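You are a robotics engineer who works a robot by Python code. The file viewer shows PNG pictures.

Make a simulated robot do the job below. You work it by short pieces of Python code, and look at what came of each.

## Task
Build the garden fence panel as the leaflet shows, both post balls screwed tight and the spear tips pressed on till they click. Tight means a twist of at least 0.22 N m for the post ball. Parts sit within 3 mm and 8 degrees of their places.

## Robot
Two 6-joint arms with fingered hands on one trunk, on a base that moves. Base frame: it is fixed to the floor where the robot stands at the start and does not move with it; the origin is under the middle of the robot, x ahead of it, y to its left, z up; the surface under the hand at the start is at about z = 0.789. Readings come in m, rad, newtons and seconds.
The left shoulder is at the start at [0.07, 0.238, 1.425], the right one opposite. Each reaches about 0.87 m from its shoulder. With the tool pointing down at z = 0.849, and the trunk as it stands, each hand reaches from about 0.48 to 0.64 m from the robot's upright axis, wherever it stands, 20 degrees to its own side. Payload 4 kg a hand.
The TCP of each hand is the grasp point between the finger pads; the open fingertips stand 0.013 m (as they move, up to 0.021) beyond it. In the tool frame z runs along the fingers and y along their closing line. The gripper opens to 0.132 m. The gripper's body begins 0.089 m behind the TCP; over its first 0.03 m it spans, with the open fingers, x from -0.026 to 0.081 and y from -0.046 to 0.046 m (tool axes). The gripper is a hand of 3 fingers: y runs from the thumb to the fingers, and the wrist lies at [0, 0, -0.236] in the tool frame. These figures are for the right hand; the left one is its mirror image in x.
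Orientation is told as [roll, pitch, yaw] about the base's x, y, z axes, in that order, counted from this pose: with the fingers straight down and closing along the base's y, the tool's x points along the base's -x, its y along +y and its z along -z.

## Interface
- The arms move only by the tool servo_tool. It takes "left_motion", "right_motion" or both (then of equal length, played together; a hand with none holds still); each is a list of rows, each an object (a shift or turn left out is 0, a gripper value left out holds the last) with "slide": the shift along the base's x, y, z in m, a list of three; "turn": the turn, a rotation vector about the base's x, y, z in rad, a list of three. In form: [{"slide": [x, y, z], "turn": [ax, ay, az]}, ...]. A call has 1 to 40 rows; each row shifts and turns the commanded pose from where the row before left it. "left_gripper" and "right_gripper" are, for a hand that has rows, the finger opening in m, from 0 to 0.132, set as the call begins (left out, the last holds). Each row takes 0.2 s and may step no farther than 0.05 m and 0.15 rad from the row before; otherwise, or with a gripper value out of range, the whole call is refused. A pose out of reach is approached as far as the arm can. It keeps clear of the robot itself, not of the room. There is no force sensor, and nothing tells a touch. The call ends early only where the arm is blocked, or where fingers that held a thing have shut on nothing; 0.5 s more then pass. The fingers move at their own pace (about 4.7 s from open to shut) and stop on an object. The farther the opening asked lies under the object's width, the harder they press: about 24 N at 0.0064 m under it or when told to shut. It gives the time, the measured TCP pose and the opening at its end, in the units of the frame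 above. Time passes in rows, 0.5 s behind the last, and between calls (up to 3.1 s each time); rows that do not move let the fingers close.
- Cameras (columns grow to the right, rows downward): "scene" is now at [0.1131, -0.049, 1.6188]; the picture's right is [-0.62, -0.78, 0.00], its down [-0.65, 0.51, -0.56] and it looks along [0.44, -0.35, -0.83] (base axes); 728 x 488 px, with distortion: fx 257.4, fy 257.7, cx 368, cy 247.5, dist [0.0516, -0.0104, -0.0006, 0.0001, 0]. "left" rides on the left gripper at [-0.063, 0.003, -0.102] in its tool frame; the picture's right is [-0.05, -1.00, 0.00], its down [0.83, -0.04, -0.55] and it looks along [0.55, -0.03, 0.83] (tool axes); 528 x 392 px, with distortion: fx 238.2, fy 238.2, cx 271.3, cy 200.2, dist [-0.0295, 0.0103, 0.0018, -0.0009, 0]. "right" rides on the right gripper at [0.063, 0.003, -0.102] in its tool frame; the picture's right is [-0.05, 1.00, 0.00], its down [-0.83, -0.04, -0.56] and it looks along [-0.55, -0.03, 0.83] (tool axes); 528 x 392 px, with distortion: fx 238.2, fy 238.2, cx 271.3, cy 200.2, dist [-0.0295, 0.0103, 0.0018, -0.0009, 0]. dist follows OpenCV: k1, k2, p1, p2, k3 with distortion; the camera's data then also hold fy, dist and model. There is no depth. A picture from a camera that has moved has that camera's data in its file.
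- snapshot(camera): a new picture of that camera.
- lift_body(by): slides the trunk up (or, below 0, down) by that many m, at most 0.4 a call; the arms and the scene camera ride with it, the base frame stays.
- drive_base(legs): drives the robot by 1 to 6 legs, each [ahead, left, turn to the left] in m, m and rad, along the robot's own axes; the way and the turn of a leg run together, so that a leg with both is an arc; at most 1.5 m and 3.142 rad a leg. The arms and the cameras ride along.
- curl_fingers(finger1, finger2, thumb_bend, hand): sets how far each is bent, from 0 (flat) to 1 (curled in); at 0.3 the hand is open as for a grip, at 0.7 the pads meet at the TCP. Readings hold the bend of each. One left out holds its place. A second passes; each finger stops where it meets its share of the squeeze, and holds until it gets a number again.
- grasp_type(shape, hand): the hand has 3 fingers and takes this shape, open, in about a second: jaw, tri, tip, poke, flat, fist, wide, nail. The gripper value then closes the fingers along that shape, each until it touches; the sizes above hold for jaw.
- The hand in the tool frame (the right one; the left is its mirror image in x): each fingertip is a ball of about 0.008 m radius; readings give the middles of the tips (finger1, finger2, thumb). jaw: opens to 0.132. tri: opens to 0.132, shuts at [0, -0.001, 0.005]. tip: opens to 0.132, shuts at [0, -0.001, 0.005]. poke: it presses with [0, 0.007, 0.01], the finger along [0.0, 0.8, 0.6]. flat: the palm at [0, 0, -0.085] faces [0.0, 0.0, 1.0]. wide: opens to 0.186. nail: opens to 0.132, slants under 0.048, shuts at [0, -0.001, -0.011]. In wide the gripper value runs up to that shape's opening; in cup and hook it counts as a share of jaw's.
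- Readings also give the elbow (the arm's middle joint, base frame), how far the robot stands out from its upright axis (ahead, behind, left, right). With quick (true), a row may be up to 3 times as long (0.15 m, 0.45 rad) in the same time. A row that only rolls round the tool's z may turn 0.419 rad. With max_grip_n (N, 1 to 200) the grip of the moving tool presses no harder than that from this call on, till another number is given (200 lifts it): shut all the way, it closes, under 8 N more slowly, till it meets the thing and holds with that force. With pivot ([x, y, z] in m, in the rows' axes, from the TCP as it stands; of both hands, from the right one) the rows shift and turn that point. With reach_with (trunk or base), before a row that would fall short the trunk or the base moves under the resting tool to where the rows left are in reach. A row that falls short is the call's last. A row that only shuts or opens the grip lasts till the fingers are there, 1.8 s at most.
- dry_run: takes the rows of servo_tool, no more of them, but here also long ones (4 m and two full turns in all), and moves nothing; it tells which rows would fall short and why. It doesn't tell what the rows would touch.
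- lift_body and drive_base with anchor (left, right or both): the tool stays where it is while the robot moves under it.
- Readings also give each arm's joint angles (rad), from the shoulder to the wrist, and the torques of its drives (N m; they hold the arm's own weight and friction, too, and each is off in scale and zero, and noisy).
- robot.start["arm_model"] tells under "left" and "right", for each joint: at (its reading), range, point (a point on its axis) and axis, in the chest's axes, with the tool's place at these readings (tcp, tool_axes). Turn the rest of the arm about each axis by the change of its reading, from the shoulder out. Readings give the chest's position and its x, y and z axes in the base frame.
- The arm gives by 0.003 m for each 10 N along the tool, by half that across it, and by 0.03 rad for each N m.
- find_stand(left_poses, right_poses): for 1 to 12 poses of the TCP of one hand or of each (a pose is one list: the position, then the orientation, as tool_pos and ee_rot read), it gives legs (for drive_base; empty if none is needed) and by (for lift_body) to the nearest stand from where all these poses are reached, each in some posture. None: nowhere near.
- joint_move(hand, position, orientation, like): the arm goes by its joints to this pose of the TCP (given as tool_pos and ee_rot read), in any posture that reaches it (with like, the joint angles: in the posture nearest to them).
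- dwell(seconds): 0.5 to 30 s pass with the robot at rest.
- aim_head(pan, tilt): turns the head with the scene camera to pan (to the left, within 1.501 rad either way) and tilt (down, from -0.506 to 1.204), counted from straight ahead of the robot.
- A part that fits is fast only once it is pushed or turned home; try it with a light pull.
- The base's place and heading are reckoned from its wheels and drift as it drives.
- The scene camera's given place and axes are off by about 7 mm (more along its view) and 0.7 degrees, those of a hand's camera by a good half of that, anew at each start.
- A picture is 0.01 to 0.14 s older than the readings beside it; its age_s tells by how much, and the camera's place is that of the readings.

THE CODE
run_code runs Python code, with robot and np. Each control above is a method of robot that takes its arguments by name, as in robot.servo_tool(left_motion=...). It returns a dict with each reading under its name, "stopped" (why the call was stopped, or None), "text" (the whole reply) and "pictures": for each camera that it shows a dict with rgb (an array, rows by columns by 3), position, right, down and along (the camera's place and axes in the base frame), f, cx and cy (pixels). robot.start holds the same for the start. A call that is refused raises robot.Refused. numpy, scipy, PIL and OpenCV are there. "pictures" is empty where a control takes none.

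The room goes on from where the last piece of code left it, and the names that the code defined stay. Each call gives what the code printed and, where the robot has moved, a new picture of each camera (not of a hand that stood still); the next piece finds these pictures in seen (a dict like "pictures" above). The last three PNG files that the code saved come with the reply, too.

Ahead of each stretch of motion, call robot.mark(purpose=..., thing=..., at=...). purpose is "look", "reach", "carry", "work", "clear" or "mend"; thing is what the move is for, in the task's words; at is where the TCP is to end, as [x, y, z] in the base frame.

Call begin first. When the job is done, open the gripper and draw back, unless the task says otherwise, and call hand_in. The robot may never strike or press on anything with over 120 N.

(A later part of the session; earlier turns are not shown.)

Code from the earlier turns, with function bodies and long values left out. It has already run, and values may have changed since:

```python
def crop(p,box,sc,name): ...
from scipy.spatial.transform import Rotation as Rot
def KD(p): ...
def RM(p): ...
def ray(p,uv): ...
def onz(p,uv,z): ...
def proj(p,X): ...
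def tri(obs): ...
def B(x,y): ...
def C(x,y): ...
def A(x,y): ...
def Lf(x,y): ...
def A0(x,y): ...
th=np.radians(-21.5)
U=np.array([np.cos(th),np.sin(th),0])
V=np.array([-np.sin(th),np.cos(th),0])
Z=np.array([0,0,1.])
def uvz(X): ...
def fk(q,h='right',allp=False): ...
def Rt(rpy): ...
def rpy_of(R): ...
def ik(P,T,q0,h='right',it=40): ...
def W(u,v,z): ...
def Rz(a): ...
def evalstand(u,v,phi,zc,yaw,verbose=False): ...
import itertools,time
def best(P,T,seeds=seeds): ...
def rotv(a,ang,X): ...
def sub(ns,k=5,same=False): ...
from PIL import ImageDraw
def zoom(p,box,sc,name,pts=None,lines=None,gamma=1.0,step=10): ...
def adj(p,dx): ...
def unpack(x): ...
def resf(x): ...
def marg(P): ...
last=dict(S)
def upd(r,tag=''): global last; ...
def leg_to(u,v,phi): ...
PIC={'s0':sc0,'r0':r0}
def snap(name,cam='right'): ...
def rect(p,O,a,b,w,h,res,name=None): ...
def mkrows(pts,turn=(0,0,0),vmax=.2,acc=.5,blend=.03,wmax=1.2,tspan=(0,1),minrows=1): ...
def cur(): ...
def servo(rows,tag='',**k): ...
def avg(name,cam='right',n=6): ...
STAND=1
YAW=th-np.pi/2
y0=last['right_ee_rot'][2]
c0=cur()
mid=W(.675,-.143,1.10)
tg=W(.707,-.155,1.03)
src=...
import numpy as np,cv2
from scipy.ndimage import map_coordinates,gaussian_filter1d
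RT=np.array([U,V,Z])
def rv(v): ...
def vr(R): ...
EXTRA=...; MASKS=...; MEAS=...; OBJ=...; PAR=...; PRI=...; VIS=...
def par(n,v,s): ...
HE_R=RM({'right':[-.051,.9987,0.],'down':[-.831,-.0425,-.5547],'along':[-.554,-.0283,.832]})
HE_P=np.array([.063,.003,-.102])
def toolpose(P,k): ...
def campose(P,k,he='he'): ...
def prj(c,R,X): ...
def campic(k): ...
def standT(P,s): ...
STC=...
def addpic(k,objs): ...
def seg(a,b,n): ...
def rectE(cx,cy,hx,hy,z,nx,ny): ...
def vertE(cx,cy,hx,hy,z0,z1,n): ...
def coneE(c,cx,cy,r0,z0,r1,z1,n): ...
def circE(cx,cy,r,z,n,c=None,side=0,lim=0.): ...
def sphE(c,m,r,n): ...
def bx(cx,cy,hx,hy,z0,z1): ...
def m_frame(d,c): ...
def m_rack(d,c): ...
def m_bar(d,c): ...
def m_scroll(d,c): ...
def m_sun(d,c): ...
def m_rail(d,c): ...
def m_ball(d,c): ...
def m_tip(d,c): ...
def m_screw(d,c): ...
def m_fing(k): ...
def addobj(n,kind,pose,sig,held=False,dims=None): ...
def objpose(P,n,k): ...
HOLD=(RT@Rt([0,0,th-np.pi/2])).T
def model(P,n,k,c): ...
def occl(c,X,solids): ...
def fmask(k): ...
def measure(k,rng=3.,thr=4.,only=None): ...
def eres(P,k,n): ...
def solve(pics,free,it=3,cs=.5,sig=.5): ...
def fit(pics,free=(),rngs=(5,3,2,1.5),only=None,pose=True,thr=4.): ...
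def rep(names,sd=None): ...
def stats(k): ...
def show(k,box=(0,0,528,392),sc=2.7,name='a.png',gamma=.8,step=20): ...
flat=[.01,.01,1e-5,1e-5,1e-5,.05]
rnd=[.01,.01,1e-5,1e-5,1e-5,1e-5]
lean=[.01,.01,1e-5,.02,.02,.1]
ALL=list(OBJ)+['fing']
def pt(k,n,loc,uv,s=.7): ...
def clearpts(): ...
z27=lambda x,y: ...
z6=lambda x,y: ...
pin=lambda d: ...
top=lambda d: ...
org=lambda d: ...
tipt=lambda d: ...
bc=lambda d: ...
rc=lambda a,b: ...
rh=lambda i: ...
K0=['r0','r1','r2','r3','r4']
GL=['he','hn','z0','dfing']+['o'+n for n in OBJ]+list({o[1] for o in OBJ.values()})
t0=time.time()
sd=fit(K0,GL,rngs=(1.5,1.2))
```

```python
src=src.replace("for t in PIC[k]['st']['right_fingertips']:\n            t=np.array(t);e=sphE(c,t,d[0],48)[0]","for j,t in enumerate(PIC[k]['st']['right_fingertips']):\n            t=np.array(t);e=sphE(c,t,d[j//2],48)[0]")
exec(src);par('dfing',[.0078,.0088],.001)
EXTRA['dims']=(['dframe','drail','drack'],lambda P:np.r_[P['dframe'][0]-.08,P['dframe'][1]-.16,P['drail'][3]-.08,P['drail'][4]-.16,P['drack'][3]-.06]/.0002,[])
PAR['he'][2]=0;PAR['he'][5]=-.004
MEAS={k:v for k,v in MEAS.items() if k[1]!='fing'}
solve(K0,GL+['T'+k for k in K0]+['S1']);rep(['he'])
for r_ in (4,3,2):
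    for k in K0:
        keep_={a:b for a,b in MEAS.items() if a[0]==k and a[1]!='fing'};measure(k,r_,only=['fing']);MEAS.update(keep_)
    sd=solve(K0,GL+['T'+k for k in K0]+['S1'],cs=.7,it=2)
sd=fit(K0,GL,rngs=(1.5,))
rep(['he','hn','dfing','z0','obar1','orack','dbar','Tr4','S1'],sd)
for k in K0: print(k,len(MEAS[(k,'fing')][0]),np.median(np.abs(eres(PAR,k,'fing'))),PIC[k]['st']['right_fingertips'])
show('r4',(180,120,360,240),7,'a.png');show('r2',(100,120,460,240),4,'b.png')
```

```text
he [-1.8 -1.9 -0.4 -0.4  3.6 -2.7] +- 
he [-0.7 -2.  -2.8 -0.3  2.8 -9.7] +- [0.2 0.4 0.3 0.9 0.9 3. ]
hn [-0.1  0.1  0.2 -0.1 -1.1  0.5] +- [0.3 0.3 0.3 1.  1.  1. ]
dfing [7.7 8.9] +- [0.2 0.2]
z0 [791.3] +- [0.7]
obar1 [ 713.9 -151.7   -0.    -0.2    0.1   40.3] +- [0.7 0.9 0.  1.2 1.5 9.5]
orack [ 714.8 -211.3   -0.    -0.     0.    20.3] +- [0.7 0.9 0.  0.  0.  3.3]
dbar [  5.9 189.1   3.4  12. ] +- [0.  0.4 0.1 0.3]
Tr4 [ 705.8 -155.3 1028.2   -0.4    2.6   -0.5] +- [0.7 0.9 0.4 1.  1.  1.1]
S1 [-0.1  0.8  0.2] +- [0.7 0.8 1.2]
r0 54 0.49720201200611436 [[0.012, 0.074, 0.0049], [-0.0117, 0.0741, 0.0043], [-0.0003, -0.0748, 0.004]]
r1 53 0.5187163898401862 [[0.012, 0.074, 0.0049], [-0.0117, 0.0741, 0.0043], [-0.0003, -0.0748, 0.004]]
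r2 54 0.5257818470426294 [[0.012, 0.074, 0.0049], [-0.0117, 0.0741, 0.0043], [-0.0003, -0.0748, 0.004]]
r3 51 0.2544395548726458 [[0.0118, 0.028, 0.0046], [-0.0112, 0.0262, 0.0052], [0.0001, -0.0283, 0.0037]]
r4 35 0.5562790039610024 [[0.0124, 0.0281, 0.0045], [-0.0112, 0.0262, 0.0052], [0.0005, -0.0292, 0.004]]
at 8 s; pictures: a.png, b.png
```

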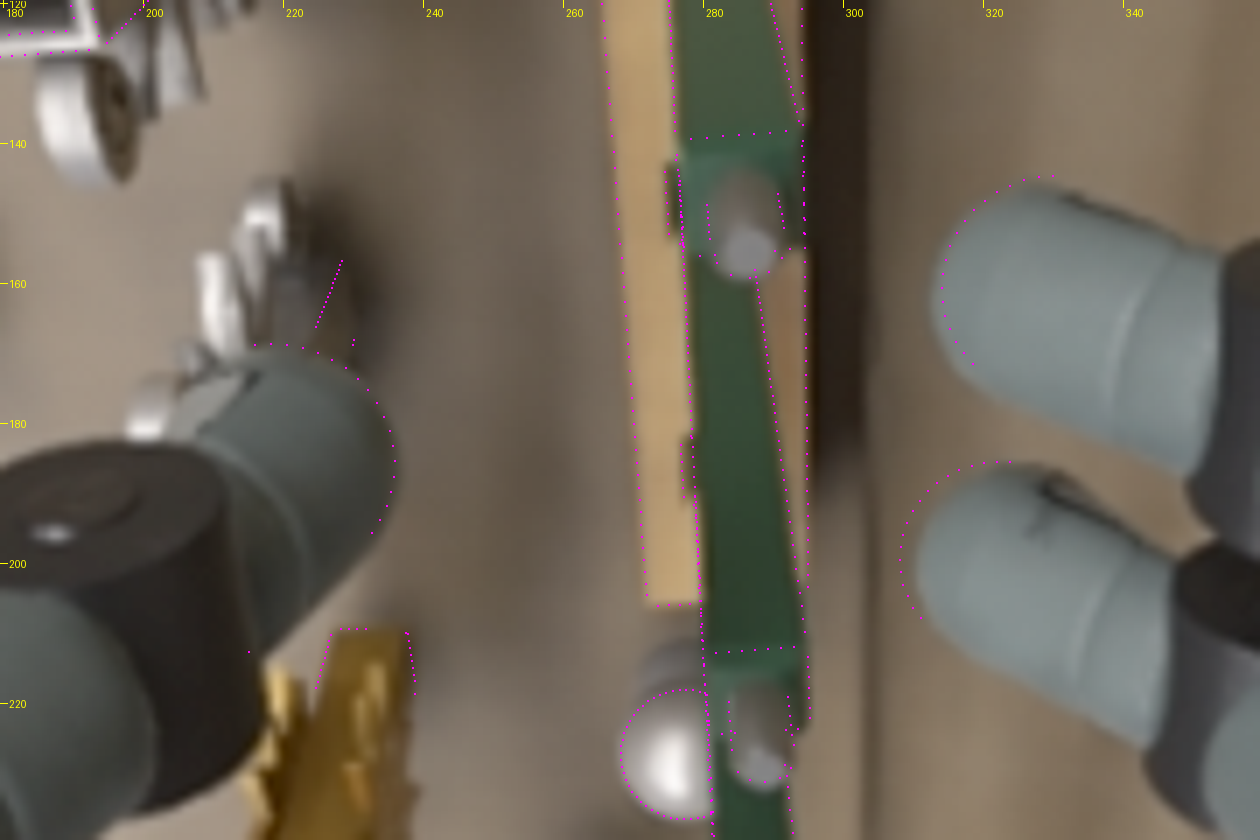

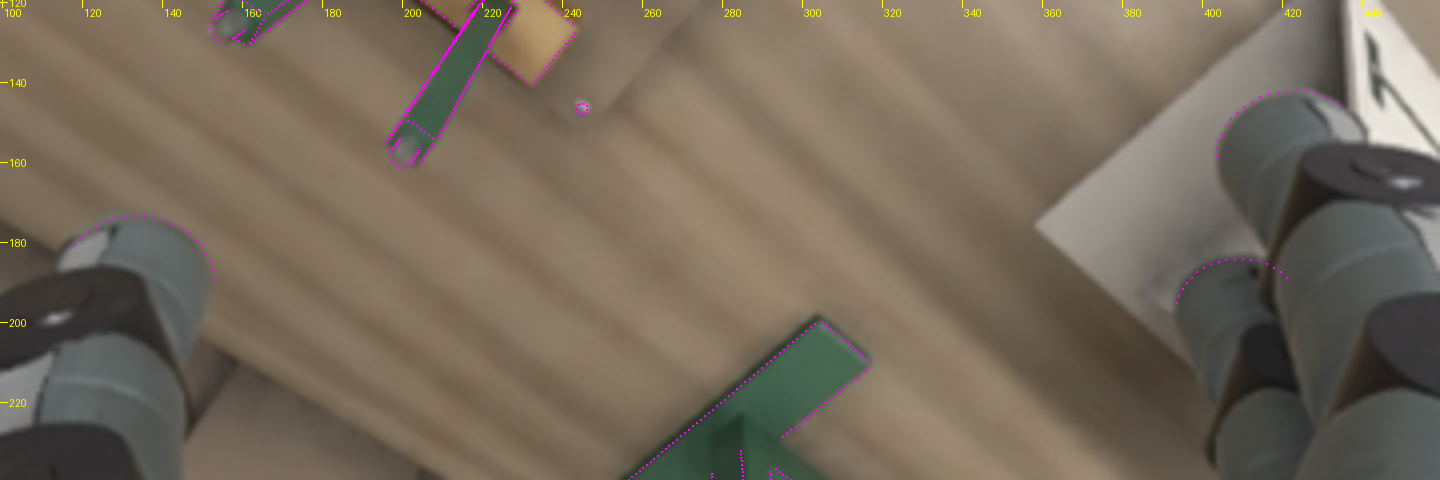

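```python
src=src.replace("for j,t in enumerate(PIC[k]['st']['right_fingertips']):","w_=PIC[k]['st']['right_width']/2\n        for j,t in enumerate([[.012,w_+.008,.005],[-.012,w_+.008,.005],[0,-w_-.009,.004]]):")
exec(src)
sd=fit(K0,GL,rngs=(2,1.5))
rep(['he','dfing','z0','obar1','orack','Tr4'],sd);print([round(float(np.median(np.abs(eres(PAR,k,'fing')))),2) for k in K0])
def Rw(yaw=0,tilt=(0,0)): return rv([tilt[0],tilt[1],0])@RT@Rt([0,0,YAW+yaw])
def est(k=None):
    """present TCP pose in the table frame: from a fitted picture, else from the readings"""
    if k: return [a.copy() for a in toolpose(PAR,k)]
    R,t=standT(PAR,max(STC));return R@uvz(last['right_tool_pos'])+t,R@RT@Rt(last['right_ee_rot'])
def plan(pts,R=None,k=None,frm=None,**kw):
    p,A=frm or est(k);turn=np.zeros(3) if R is None else RT.T@vr(R@A.T)
    return mkrows([RT.T@(np.array(q)-p) for q in pts],turn,**kw)
def rel(*pts,turn=(0,0,0),**kw): return mkrows([RT.T@np.array(q,float) for q in pts],RT.T@np.array(turn,float),**kw)
def dry(rows):
    t=robot.dry_run(right_motion=rows)['text'];ok=t.startswith('every row')
    if not ok: print(t)
    return ok
def tp(k):
    p,A=toolpose(PAR,k);print(k,'tcp',np.round(p*1000,1),'rot',np.round(vr(A@Rw().T)*1000,1),'rd',np.round(EXTRA['rd'+k][1](PAR),1))
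b=PAR['obar1'];g=np.array([b[0]-.0012,b[1],.955])
rows=plan([g+[0,0,.045],g],Rw(.022),'r4',vmax=.12)
assert dry(rows)
servo(rows,'down bar1',right_gripper=.028);avg('r5');addpic('r5',ALL);K0.append('r5')
fit(['r5']);tp('r5');stats('r5');sd=fit(K0,GL,rngs=(2,1.5));tp('r5');rep(['he','obar1','dbar'],sd);show('r5')
```

```text
he [ -0.7  -2.1  -2.9  -0.2   2.8 -11.4] +- [0.2 0.3 0.2 0.9 0.9 2.8]
dfing [7.7 8.7] +- [0.2 0.2]
z0 [791.4] +- [0.7]
obar1 [ 713.8 -151.3   -0.    -0.4    0.1   45.3] +- [0.7 0.8 0.  1.2 1.5 9.8]
orack [ 714.8 -211.    -0.    -0.     0.    21.9] +- [0.6 0.8 0.  0.  0.  3. ]
Tr4 [ 705.7 -154.9 1028.2   -0.4    2.6   -0.6] +- [0.7 0.8 0.4 1.  1.  1.1]
[0.27, 0.27, 0.27, 0.54, 0.44]
[4]down bar1 t=10.5 stop=None uvz=[ 0.7125 -0.1527  0.9572] rot=[ 0.003 -0.002 -1.924] w=0.0289 base=[ 0.0926 -0.0992],44.53 chest z=1.4885
    q=[-0.049, 0.7, 0.0, 1.534, 0.696, -1.491, 0.733] tq=[5.47, 11.02, 0.15, 5.23, -0.05, -0.07, -0.02] bend=[0.61, 0.61, 0.61]
r5 tcp [ 712.1 -151.9  957.4] rot [-1.1 -1.5 22.1] rd [-0.2 -0.3  0.3  0.5  0.9  0.   0.2  0.5 -0.3  0.4  0.6  0. ]
r5 {'rack': (146, 0.11), 'bar1': (119, 0.11), 'bar2': (69, 0.17), 'bar3': (63, 0.18), 'scr1': (129, 0.43), 'scr2': (39, 0.38), 'sun': (101, 0.31), 'rail': (201, 0.23), 'ball1': (14, 0.37), 'ball2': (28, 0.62), 'tip1': (62, 0.2), 'tip2': (55, 0.18), 'tip3': (35, 0.18), 'sw2': (9, 0.43), 'fing': (55, 0.27)}
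r5 tcp [ 712.4 -151.9  957.4] rot [-1.5 -1.6 22. ] rd [-0.1 -0.5  0.2  0.3  0.8  0.   0.2  0.4 -0.3  0.2  0.6  0. ]
he [ -0.7  -2.   -2.9   0.3   3.  -11.2] +- [0.2 0.3 0.2 0.8 0.8 2.6]
obar1 [ 713.9 -151.3    0.    -0.5    0.8   34.9] +- [0.7 0.8 0.  1.2 1.  7.8]
dbar [  5.9 188.7   3.5  12.5] +- [0.  0.4 0.1 0.2]
at 11 s; pictures: scene, right, a.png
```

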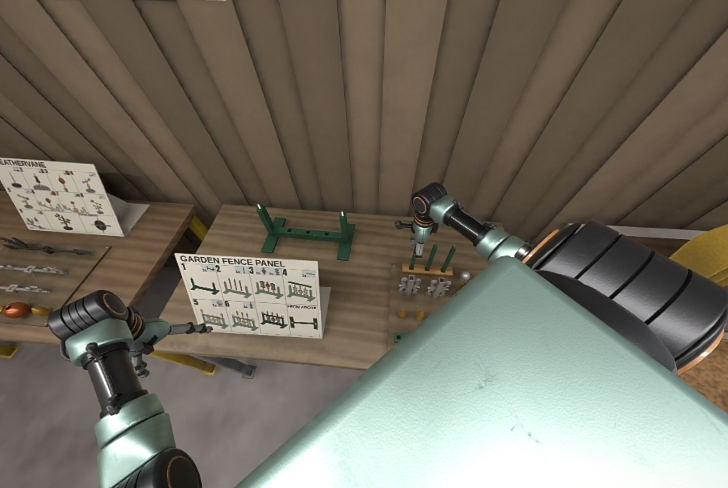

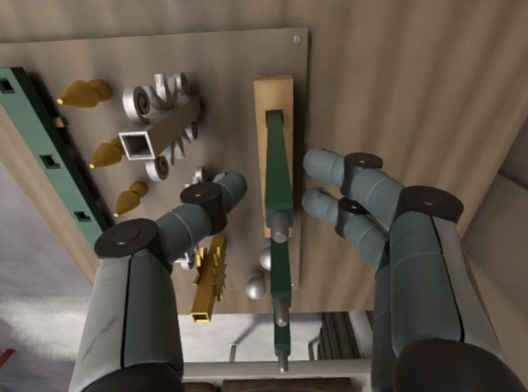

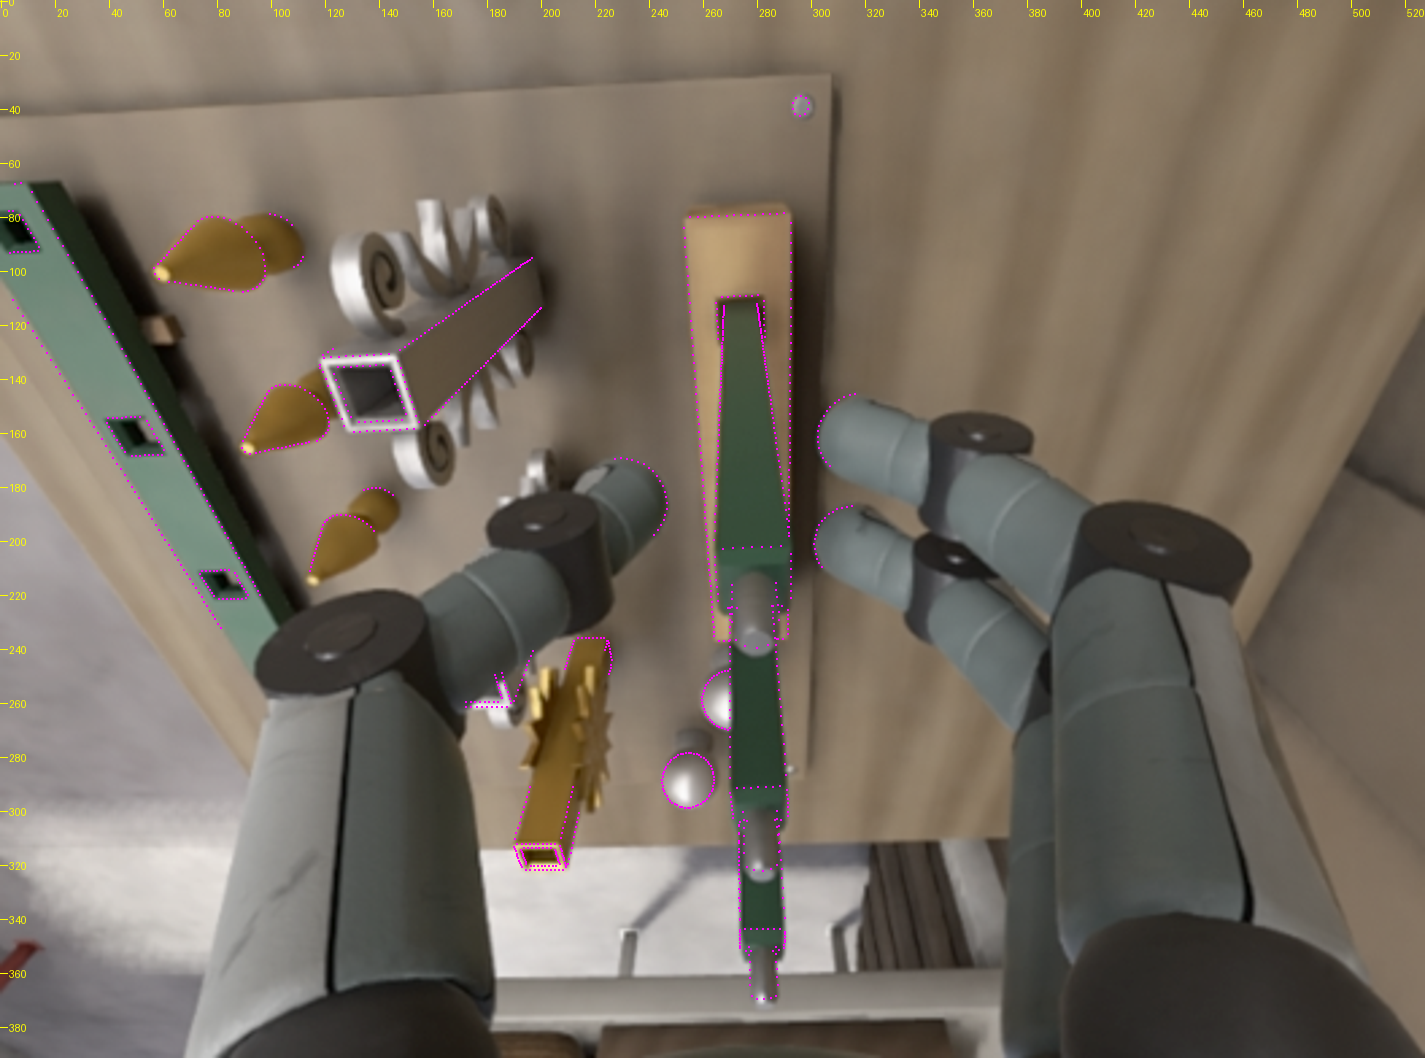

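```python
ZERO=[{'slide':[0,0,0],'turn':[0,0,0]}]
r=servo(ZERO,'grip bar1',right_gripper=0.0,max_grip_n=14);print(r['right_fingertips'])
def look(k,objs,free=(),rngs=(5,3,2,1.5),n=6):
    avg(k,n=n);addpic(k,objs);sd=fit([k],free,rngs);tp(k);stats(k);rep(free,sd);return sd
def toheld(n,k,name,sig=(.002,.002,.001,.03,.03,.1)):
    p,R=objpose(PAR,n,k);a,A=toolpose(PAR,k);A=A@HOLD
    addobj(name,OBJ[n][0],np.r_[A.T@(p-a),vr(A.T@R)],np.array(sig),True,OBJ[n][1]);rep(['o'+name])
SC=[n for n in ALL if n not in('fing','bar1')]
toheld('bar1','r5','h1',(.005,.005,.001,.03,.03,.1))
look('r6',SC+['h1'],['oh1']);show('r6',(180,60,360,260),6)
```

```text
[5]grip bar1 t=12.2 stop=None uvz=[ 0.7126 -0.153   0.9568] rot=[ 0.001 -0.002 -1.924] w=0.0035 base=[ 0.0926 -0.0992],44.53 chest z=1.4885
    q=[-0.049, 0.698, 0.0, 1.532, 0.696, -1.491, 0.733] tq=[6.05, 11.03, 0.35, 5.32, -0.08, -0.08, -0.1] bend=[0.71, 0.71, 0.71]
[[0.0123, 0.0069, 0.0026], [-0.012, 0.0061, 0.0021], [-0.0001, -0.0064, 0.0022]]
oh1 [   1.2    0.7 -166.4    1.     2.4   12.9] +- 
r6 tcp [ 712.4 -152.1  956.9] rot [-1.6 -0.6 21.5] rd [-0.1 -0.3  0.1  0.2  0.3 -0.1  0.1  0.5 -0.4  0.1  0.7  0.1]
r6 {'rack': (92, 0.12), 'bar2': (78, 0.14), 'bar3': (64, 0.14), 'scr1': (125, 0.25), 'scr2': (5, 1.03), 'sun': (79, 0.35), 'rail': (205, 0.18), 'ball1': (13, 0.24), 'ball2': (27, 0.56), 'tip1': (62, 0.19), 'tip2': (56, 0.2), 'tip3': (42, 0.17), 'sw2': (10, 0.28), 'h1': (48, 0.48)}
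oh1 [  -0.    21.5 -164.3   70.5   12.7  -85. ] +- [ 0.2  2.   0.9 14.5  1.5 15. ]
at 12 s; pictures: scene, right, a.png
```

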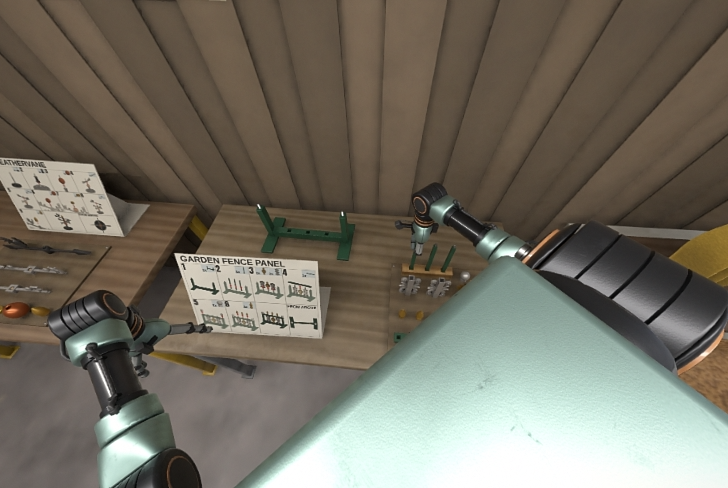

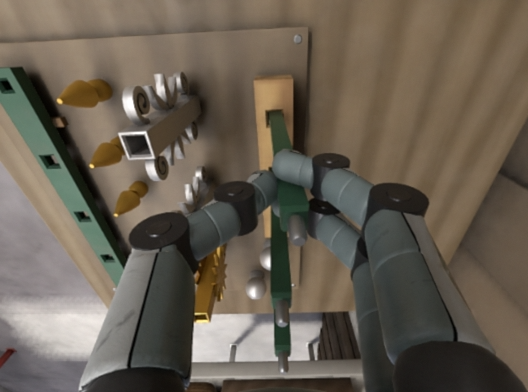

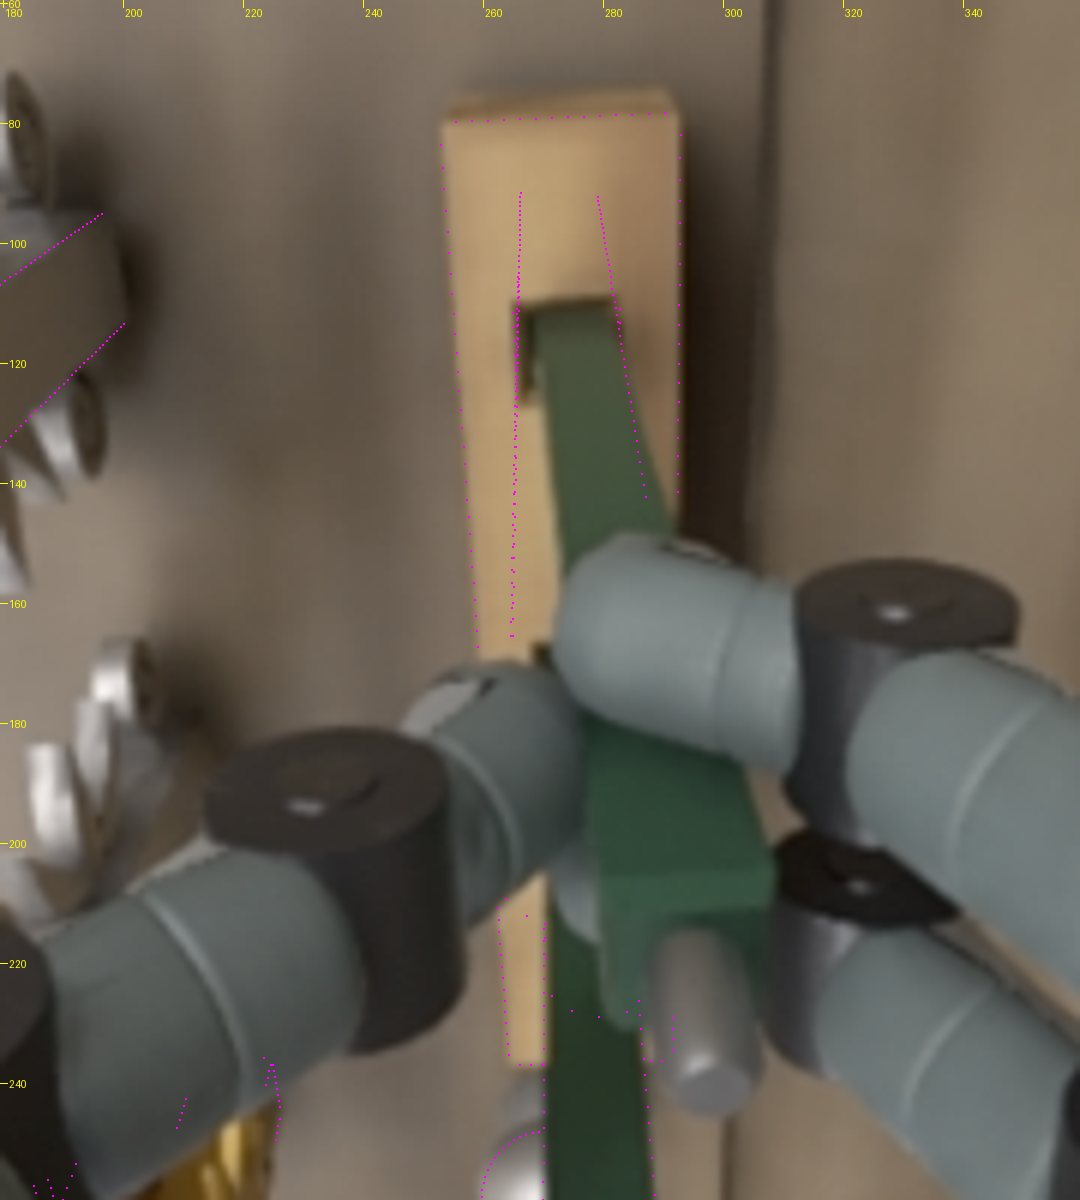

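```python
src=src.replace("for t,kn,b,r in ((q[0],(440+38*s,208),(455,392),21),(q[1],(410+25*s,265),(420,392),18),(q[2],(120-15*s,248),(120,392),20)):","for t,kn,b,r in ((q[0],(440+38*s,208),(455,392),19),(q[1]+(np.array([45,15]) if 'fing' not in VIS[k] else 0),(410+25*s,265),(420,392),17),(q[2],(120-15*s,248),(120,392),19)):")
exec(src)
addobj('h1','bar',[.0013,.0007,-.166,0,.04,.01],[.001,.001,.0007,.02,.03,.1],True)
sd=fit(['r6'],['oh1'],rngs=(4,3,2,1.5));rep(['oh1'],sd);stats('r6')
x=PAR['oh1'];print('bar centre at the tips',(x[:3]+rv(x[3:])@[0,0,.163])*1000)
show('r6',(200,90,360,260),7)
zoom(seen['scene'],(385,190,465,290),11,'b.png')
```

```text
oh1 [   1.1    1.4 -165.6   -2.    35.4   56.5] +- [0.2 0.8 0.5 5.1 1.  9.8]
r6 {'rack': (102, 0.12), 'bar2': (83, 0.12), 'bar3': (64, 0.14), 'scr1': (125, 0.26), 'scr2': (5, 1.02), 'sun': (79, 0.37), 'rail': (205, 0.18), 'ball1': (13, 0.25), 'ball2': (27, 0.56), 'tip1': (62, 0.19), 'tip2': (56, 0.2), 'tip3': (42, 0.16), 'sw2': (10, 0.27), 'h1': (85, 0.15)}
bar centre at the tips [ 6.861   1.8801 -2.7349]
at 12 s; pictures: a.png, b.png
```

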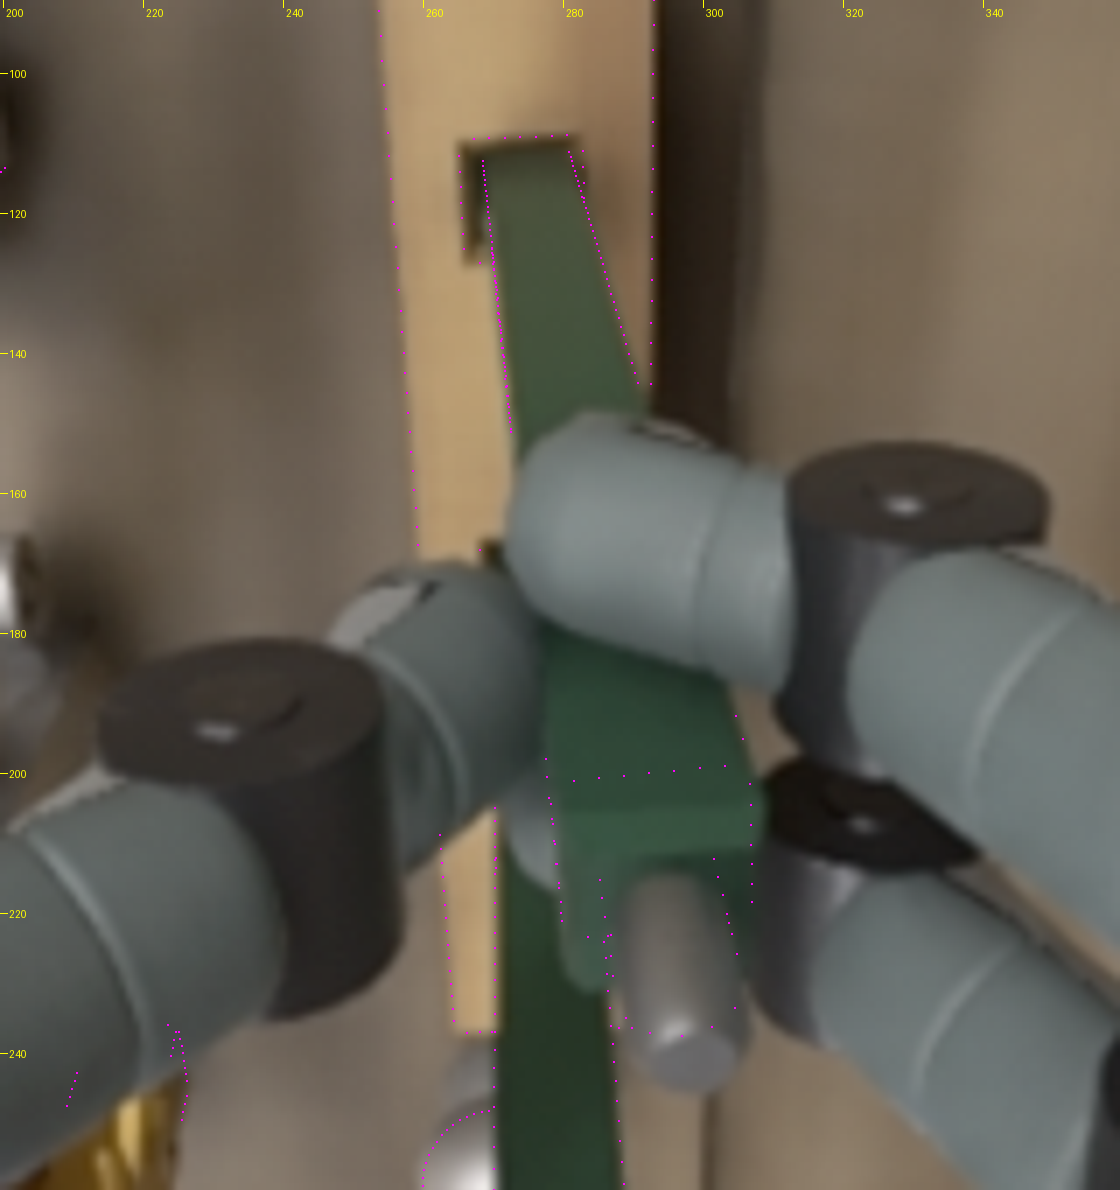

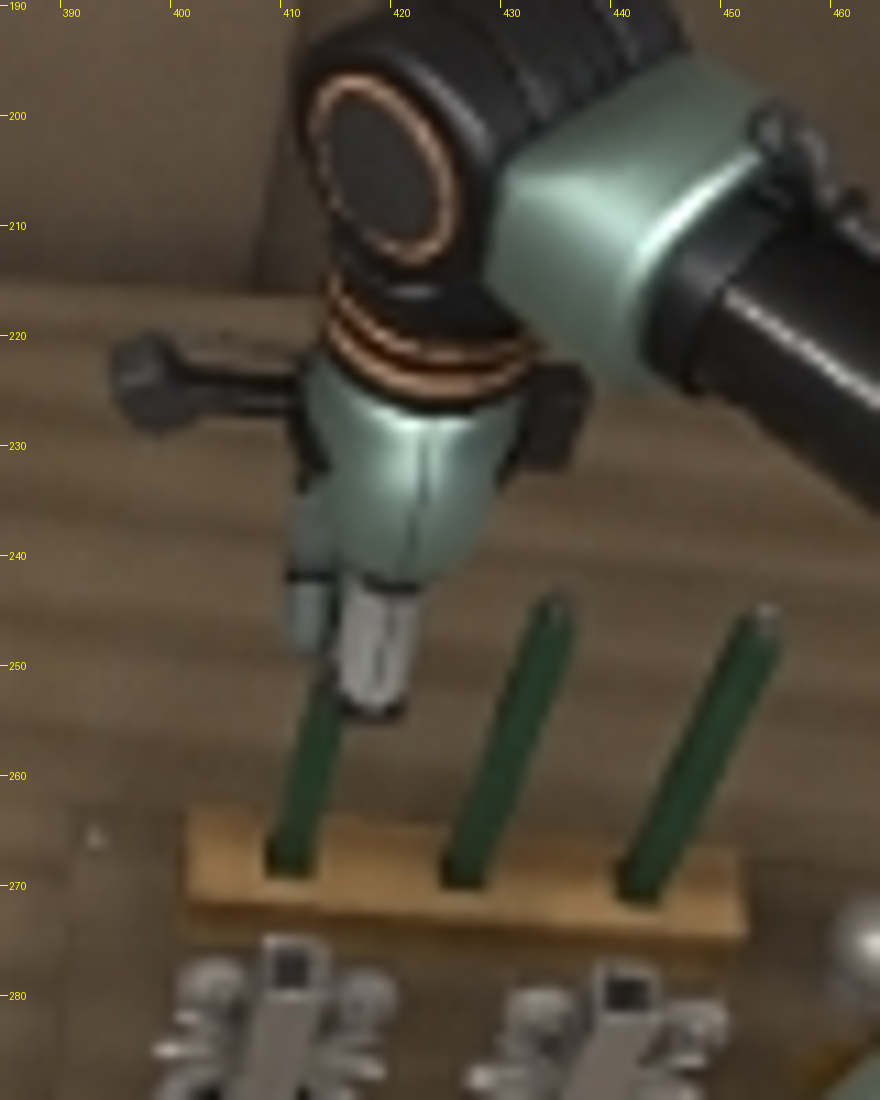

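```python
def fpt(v,z=0,u=0):
    p,R=objpose(PAR,'frame',None);return p+R@[u,v,z]
def mark(purpose,thing,p):
    R,t=standT(PAR,max(STC));robot.mark(purpose=purpose,thing=thing,at=(RT.T@(R.T@(np.array(p)-t))).tolist())
print(fpt(-.08,.036))
mark('carry','first bar to the right hole of the frame',fpt(-.08,.17))
rows=rel([.0015,0,.05],[.03,.02,.066],turn=(0,-.034,-.024),vmax=.12,tspan=(.5,1),blend=.012)
assert dry(rows);r=servo(rows,'lift bar1');print(r['right_fingertips'])
addobj('h1b','bar',PAR['oh1'].copy(),[.004,.004,.001,.03,.03,.1],True)
look('r7',SC+['h1b'],['oh1b']);show('r7',(200,70,360,260),6)
```

```text
[0.8373 0.2055 0.827 ]
[6]lift bar1 t=13.7 stop=None uvz=[ 0.7427 -0.1305  1.0234] rot=[ 0.033 -0.006 -1.947] w=0.0008 base=[ 0.0926 -0.0992],44.53 chest z=1.4885
    q=[0.066, 0.749, 0.0, 1.597, 0.723, -1.634, 0.796] tq=[7.55, 11.7, 0.05, 5.0, -0.09, 0.0, 0.0] bend=[0.71, 0.72, 0.72]
[[0.0121, 0.0061, 0.0048], [-0.0123, 0.005, 0.003], [0.0001, -0.0059, 0.002]]
r7 tcp [ 742.9 -130.4 1023.5] rot [ -3.7 -30.7  -1.7] rd [ 0.1 -0.4  0.2  1.3  1.3  0.1 -0.1  0.5 -0.  -0.6  1.  -0.1]
r7 {'rack': (141, 0.14), 'bar2': (57, 0.21), 'bar3': (129, 0.35), 'scr1': (115, 0.2), 'sun': (38, 0.18), 'rail': (222, 0.16), 'ball1': (8, 0.87), 'ball2': (15, 0.67), 'tip1': (55, 0.14), 'tip2': (42, 0.16), 'tip3': (44, 0.11), 'sw2': (10, 0.47), 'h1b': (104, 0.24)}
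oh1b [   6.4   -1.1 -164.6  -20.7    6.8   12. ] +- [ 0.1  0.3  0.6  2.8  0.7 10.5]
at 14 s; pictures: scene, right, a.png
```

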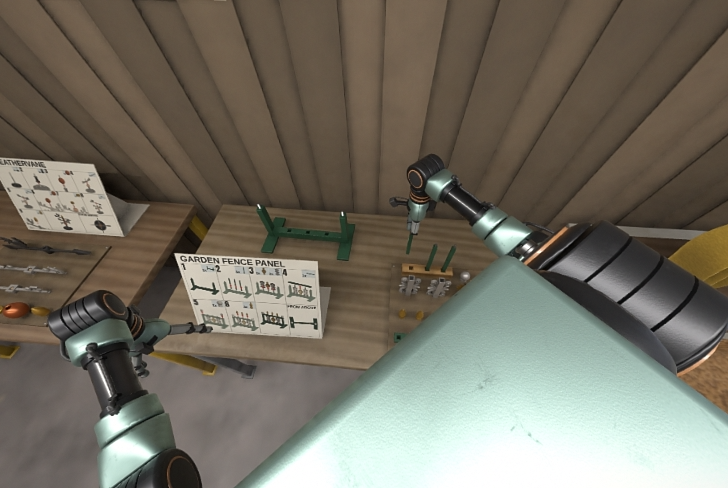

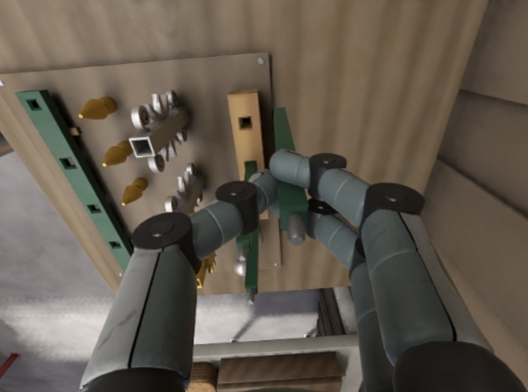

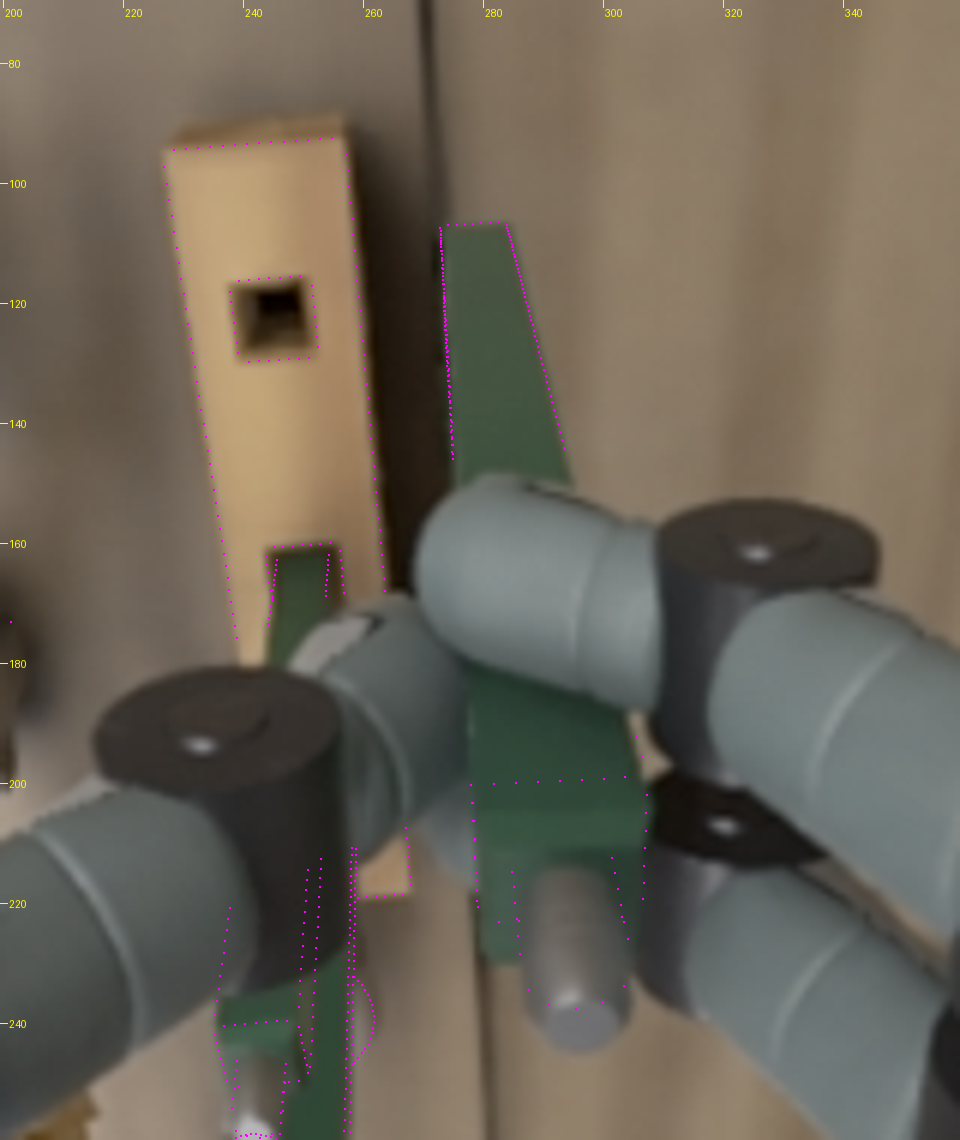

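```python
def m_bar(d,c):
    h,L,r,pt_,ch,ci,zb,r2=d
    return rectE(0,0,h,h,L,7,7)+vertE(0,0,h,h,zb,L,70)+coneE(c,0,0,r,L+ch,r,pt_-.002,6)+circE(0,0,r2,pt_,16)+rectE(0,0,h,h,zb,7,7)+rectE(0,0,h-ci,h-ci,L+ch,6,6)[1:2],[bx(0,0,h,h,zb,L),bx(0,0,r2*.7,r2*.7,0,pt_)]
M_bar=m_bar
par('dbar',[.0059,.189,.0035,.2055,.003,.0015,.002,.0026],[.0002,.002,.0005,.003,.001,.0007,.003,.0005])
def xcon(n,s=.0003):
    EXTRA['x'+n]=(['o'+n],lambda P:np.array([(P['o'+n][:3]+rv(P['o'+n][3:])@[0,0,-P['o'+n][2]-.003])[1]/s]),[])
addobj('h1b','bar',[.0064,0,-.1655,0,.007,.01],[.004,.004,.001,.03,.03,.1],True);xcon('h1b')
addobj('h1','bar',[.0013,.0007,-.1656,0,.035,.02],[.001,.001,.0004,.03,.03,.1],True);xcon('h1')
fit(['r4','r5','r6','r7'],['dbar','oh1','oh1b'],rngs=(3,2,1.5),pose=False,thr=2.5)
K0+=['r6','r7'];GL+=['oh1','oh1b']
sd=fit(K0,GL,rngs=(1.5,1.2),thr=2.5);rep(['he','z0','dbar','oh1','oh1b','obar1','obar2','obar3','dscroll'],sd);tp('r7')
show('r7',(240,90,330,260),6,'a.png');show('r5',(240,170,330,380),5,'b.png')
```

```text
he [ -0.9  -1.8  -2.5   0.5   3.5 -10.3] +- [0.2 0.3 0.2 0.7 0.7 2.6]
z0 [790.] +- [0.5]
dbar [  6.  189.2   3.5 204.5   3.2   0.9   6.1   2.3] +- [0.  0.3 0.  0.3 0.2 0.2 2.5 0. ]
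oh1 [   1.3    1.4 -165.4    9.    36.4   44.4] +- [ 0.3  0.8  0.3  4.7  1.2 10. ]
oh1b [   6.5   -0.1 -165.5   -1.6    7.6    7.4] +- [0.2 0.6 0.4 3.6 1.  9.9]
obar1 [ 714.6 -151.3    0.    -0.5    0.3   29.3] +- [0.6 0.8 0.  1.1 0.9 7.5]
obar2 [ 715.8 -211.3   -0.    -0.5    0.9   44.5] +- [0.6 0.8 0.  1.2 1.  7.4]
obar3 [ 717.  -271.4   -0.    -2.1   -0.2   -6. ] +- [0.6 0.8 0.  1.2 1.1 5.8]
dscroll [  9.4   7.2 123.6] +- [0.  0.  0.2]
r7 tcp [ 743.4 -129.9 1023.8] rot [ -4.1 -31.8  -1.3] rd [ 0.3 -0.9  0.5  1.   0.7 -0.1 -0.   0.1  0.2 -0.7  0.3 -0.3]
at 14 s; pictures: a.png, b.png
```

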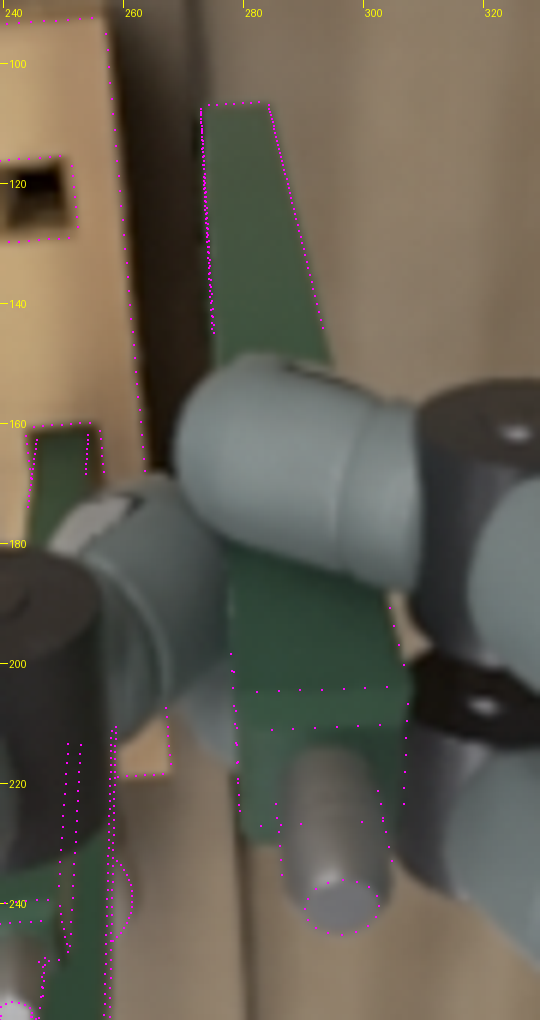

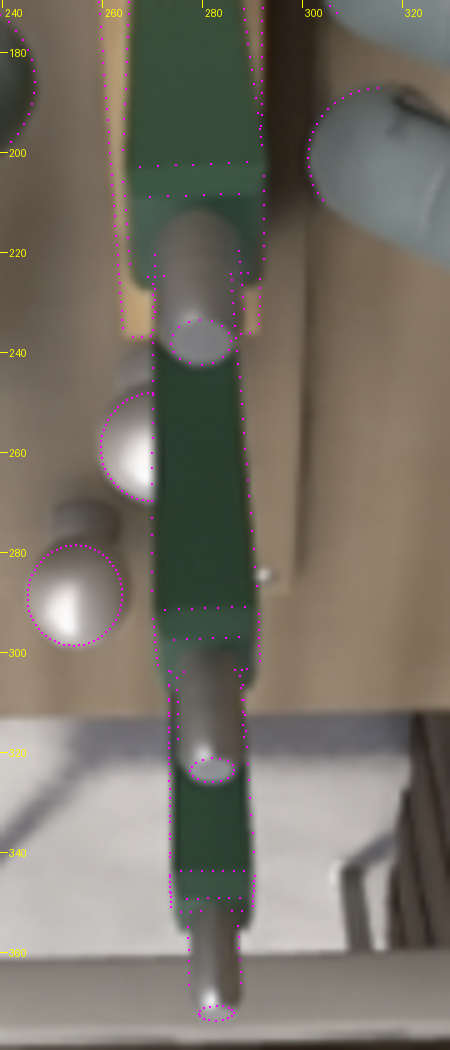

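```python
def drive(u,v,phi=45,tag='drive'):
    global STAND
    r=upd(robot.drive_base(legs=[leg_to(u,v,phi)]),tag);STAND+=1;return r
def tool_for(held,pos,R):
    """TCP pose that puts the held part at pos, R (table frame)"""
    x=PAR['o'+held];A=R@rv(x[3:]).T;return np.array(pos)-A@x[:3],A@HOLD.T
drive(.10,.21)
addobj('h1c','bar',PAR['oh1b'].copy(),[.004,.004,.001,.03,.03,.1],True);xcon('h1c')
SC=[n for n in SC]
look('r8',SC+['h1c'],['oh1c'],rngs=(6,4,3,2,1.5));rep(['S2']);show('r8')
```

```text
[7]drive t=16.4 stop=None uvz=[0.748  0.1723 1.0246] rot=[ 0.033 -0.006 -1.947] w=0.0008 base=[0.1   0.202],44.93 chest z=1.4889
    q=[0.066, 0.749, 0.0, 1.597, 0.723, -1.634, 0.796] tq=[7.0, 11.66, 0.18, 4.91, -0.02, 0.13, -0.06] bend=[0.71, 0.72, 0.72]
r8 tcp [ 751.   175.1 1023.9] rot [ -6.4 -32.    0.6] rd [ 0.9 -0.5 -0.9 -0.2  0.6  0.3 -1.2  0.7  0.5 -0.3  0.2 -0.4]
r8 {'frame': (157, 0.2), 'rack': (97, 0.3), 'bar2': (143, 0.26), 'bar3': (96, 0.15), 'scr1': (88, 0.2), 'scr2': (80, 0.34), 'sun': (58, 0.3), 'ball1': (14, 0.44), 'ball2': (19, 0.53), 'sw2': (4, 0.54), 'h1c': (126, 0.11)}
oh1c [   7.2   -0.7 -165.5   -4.9    3.8   13.4] +- [0.1 0.2 0.3 1.6 0.6 8.2]
S2 [2.3 3.2 0.9] +-
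at 16 s; pictures: scene, right, left, a.png
```

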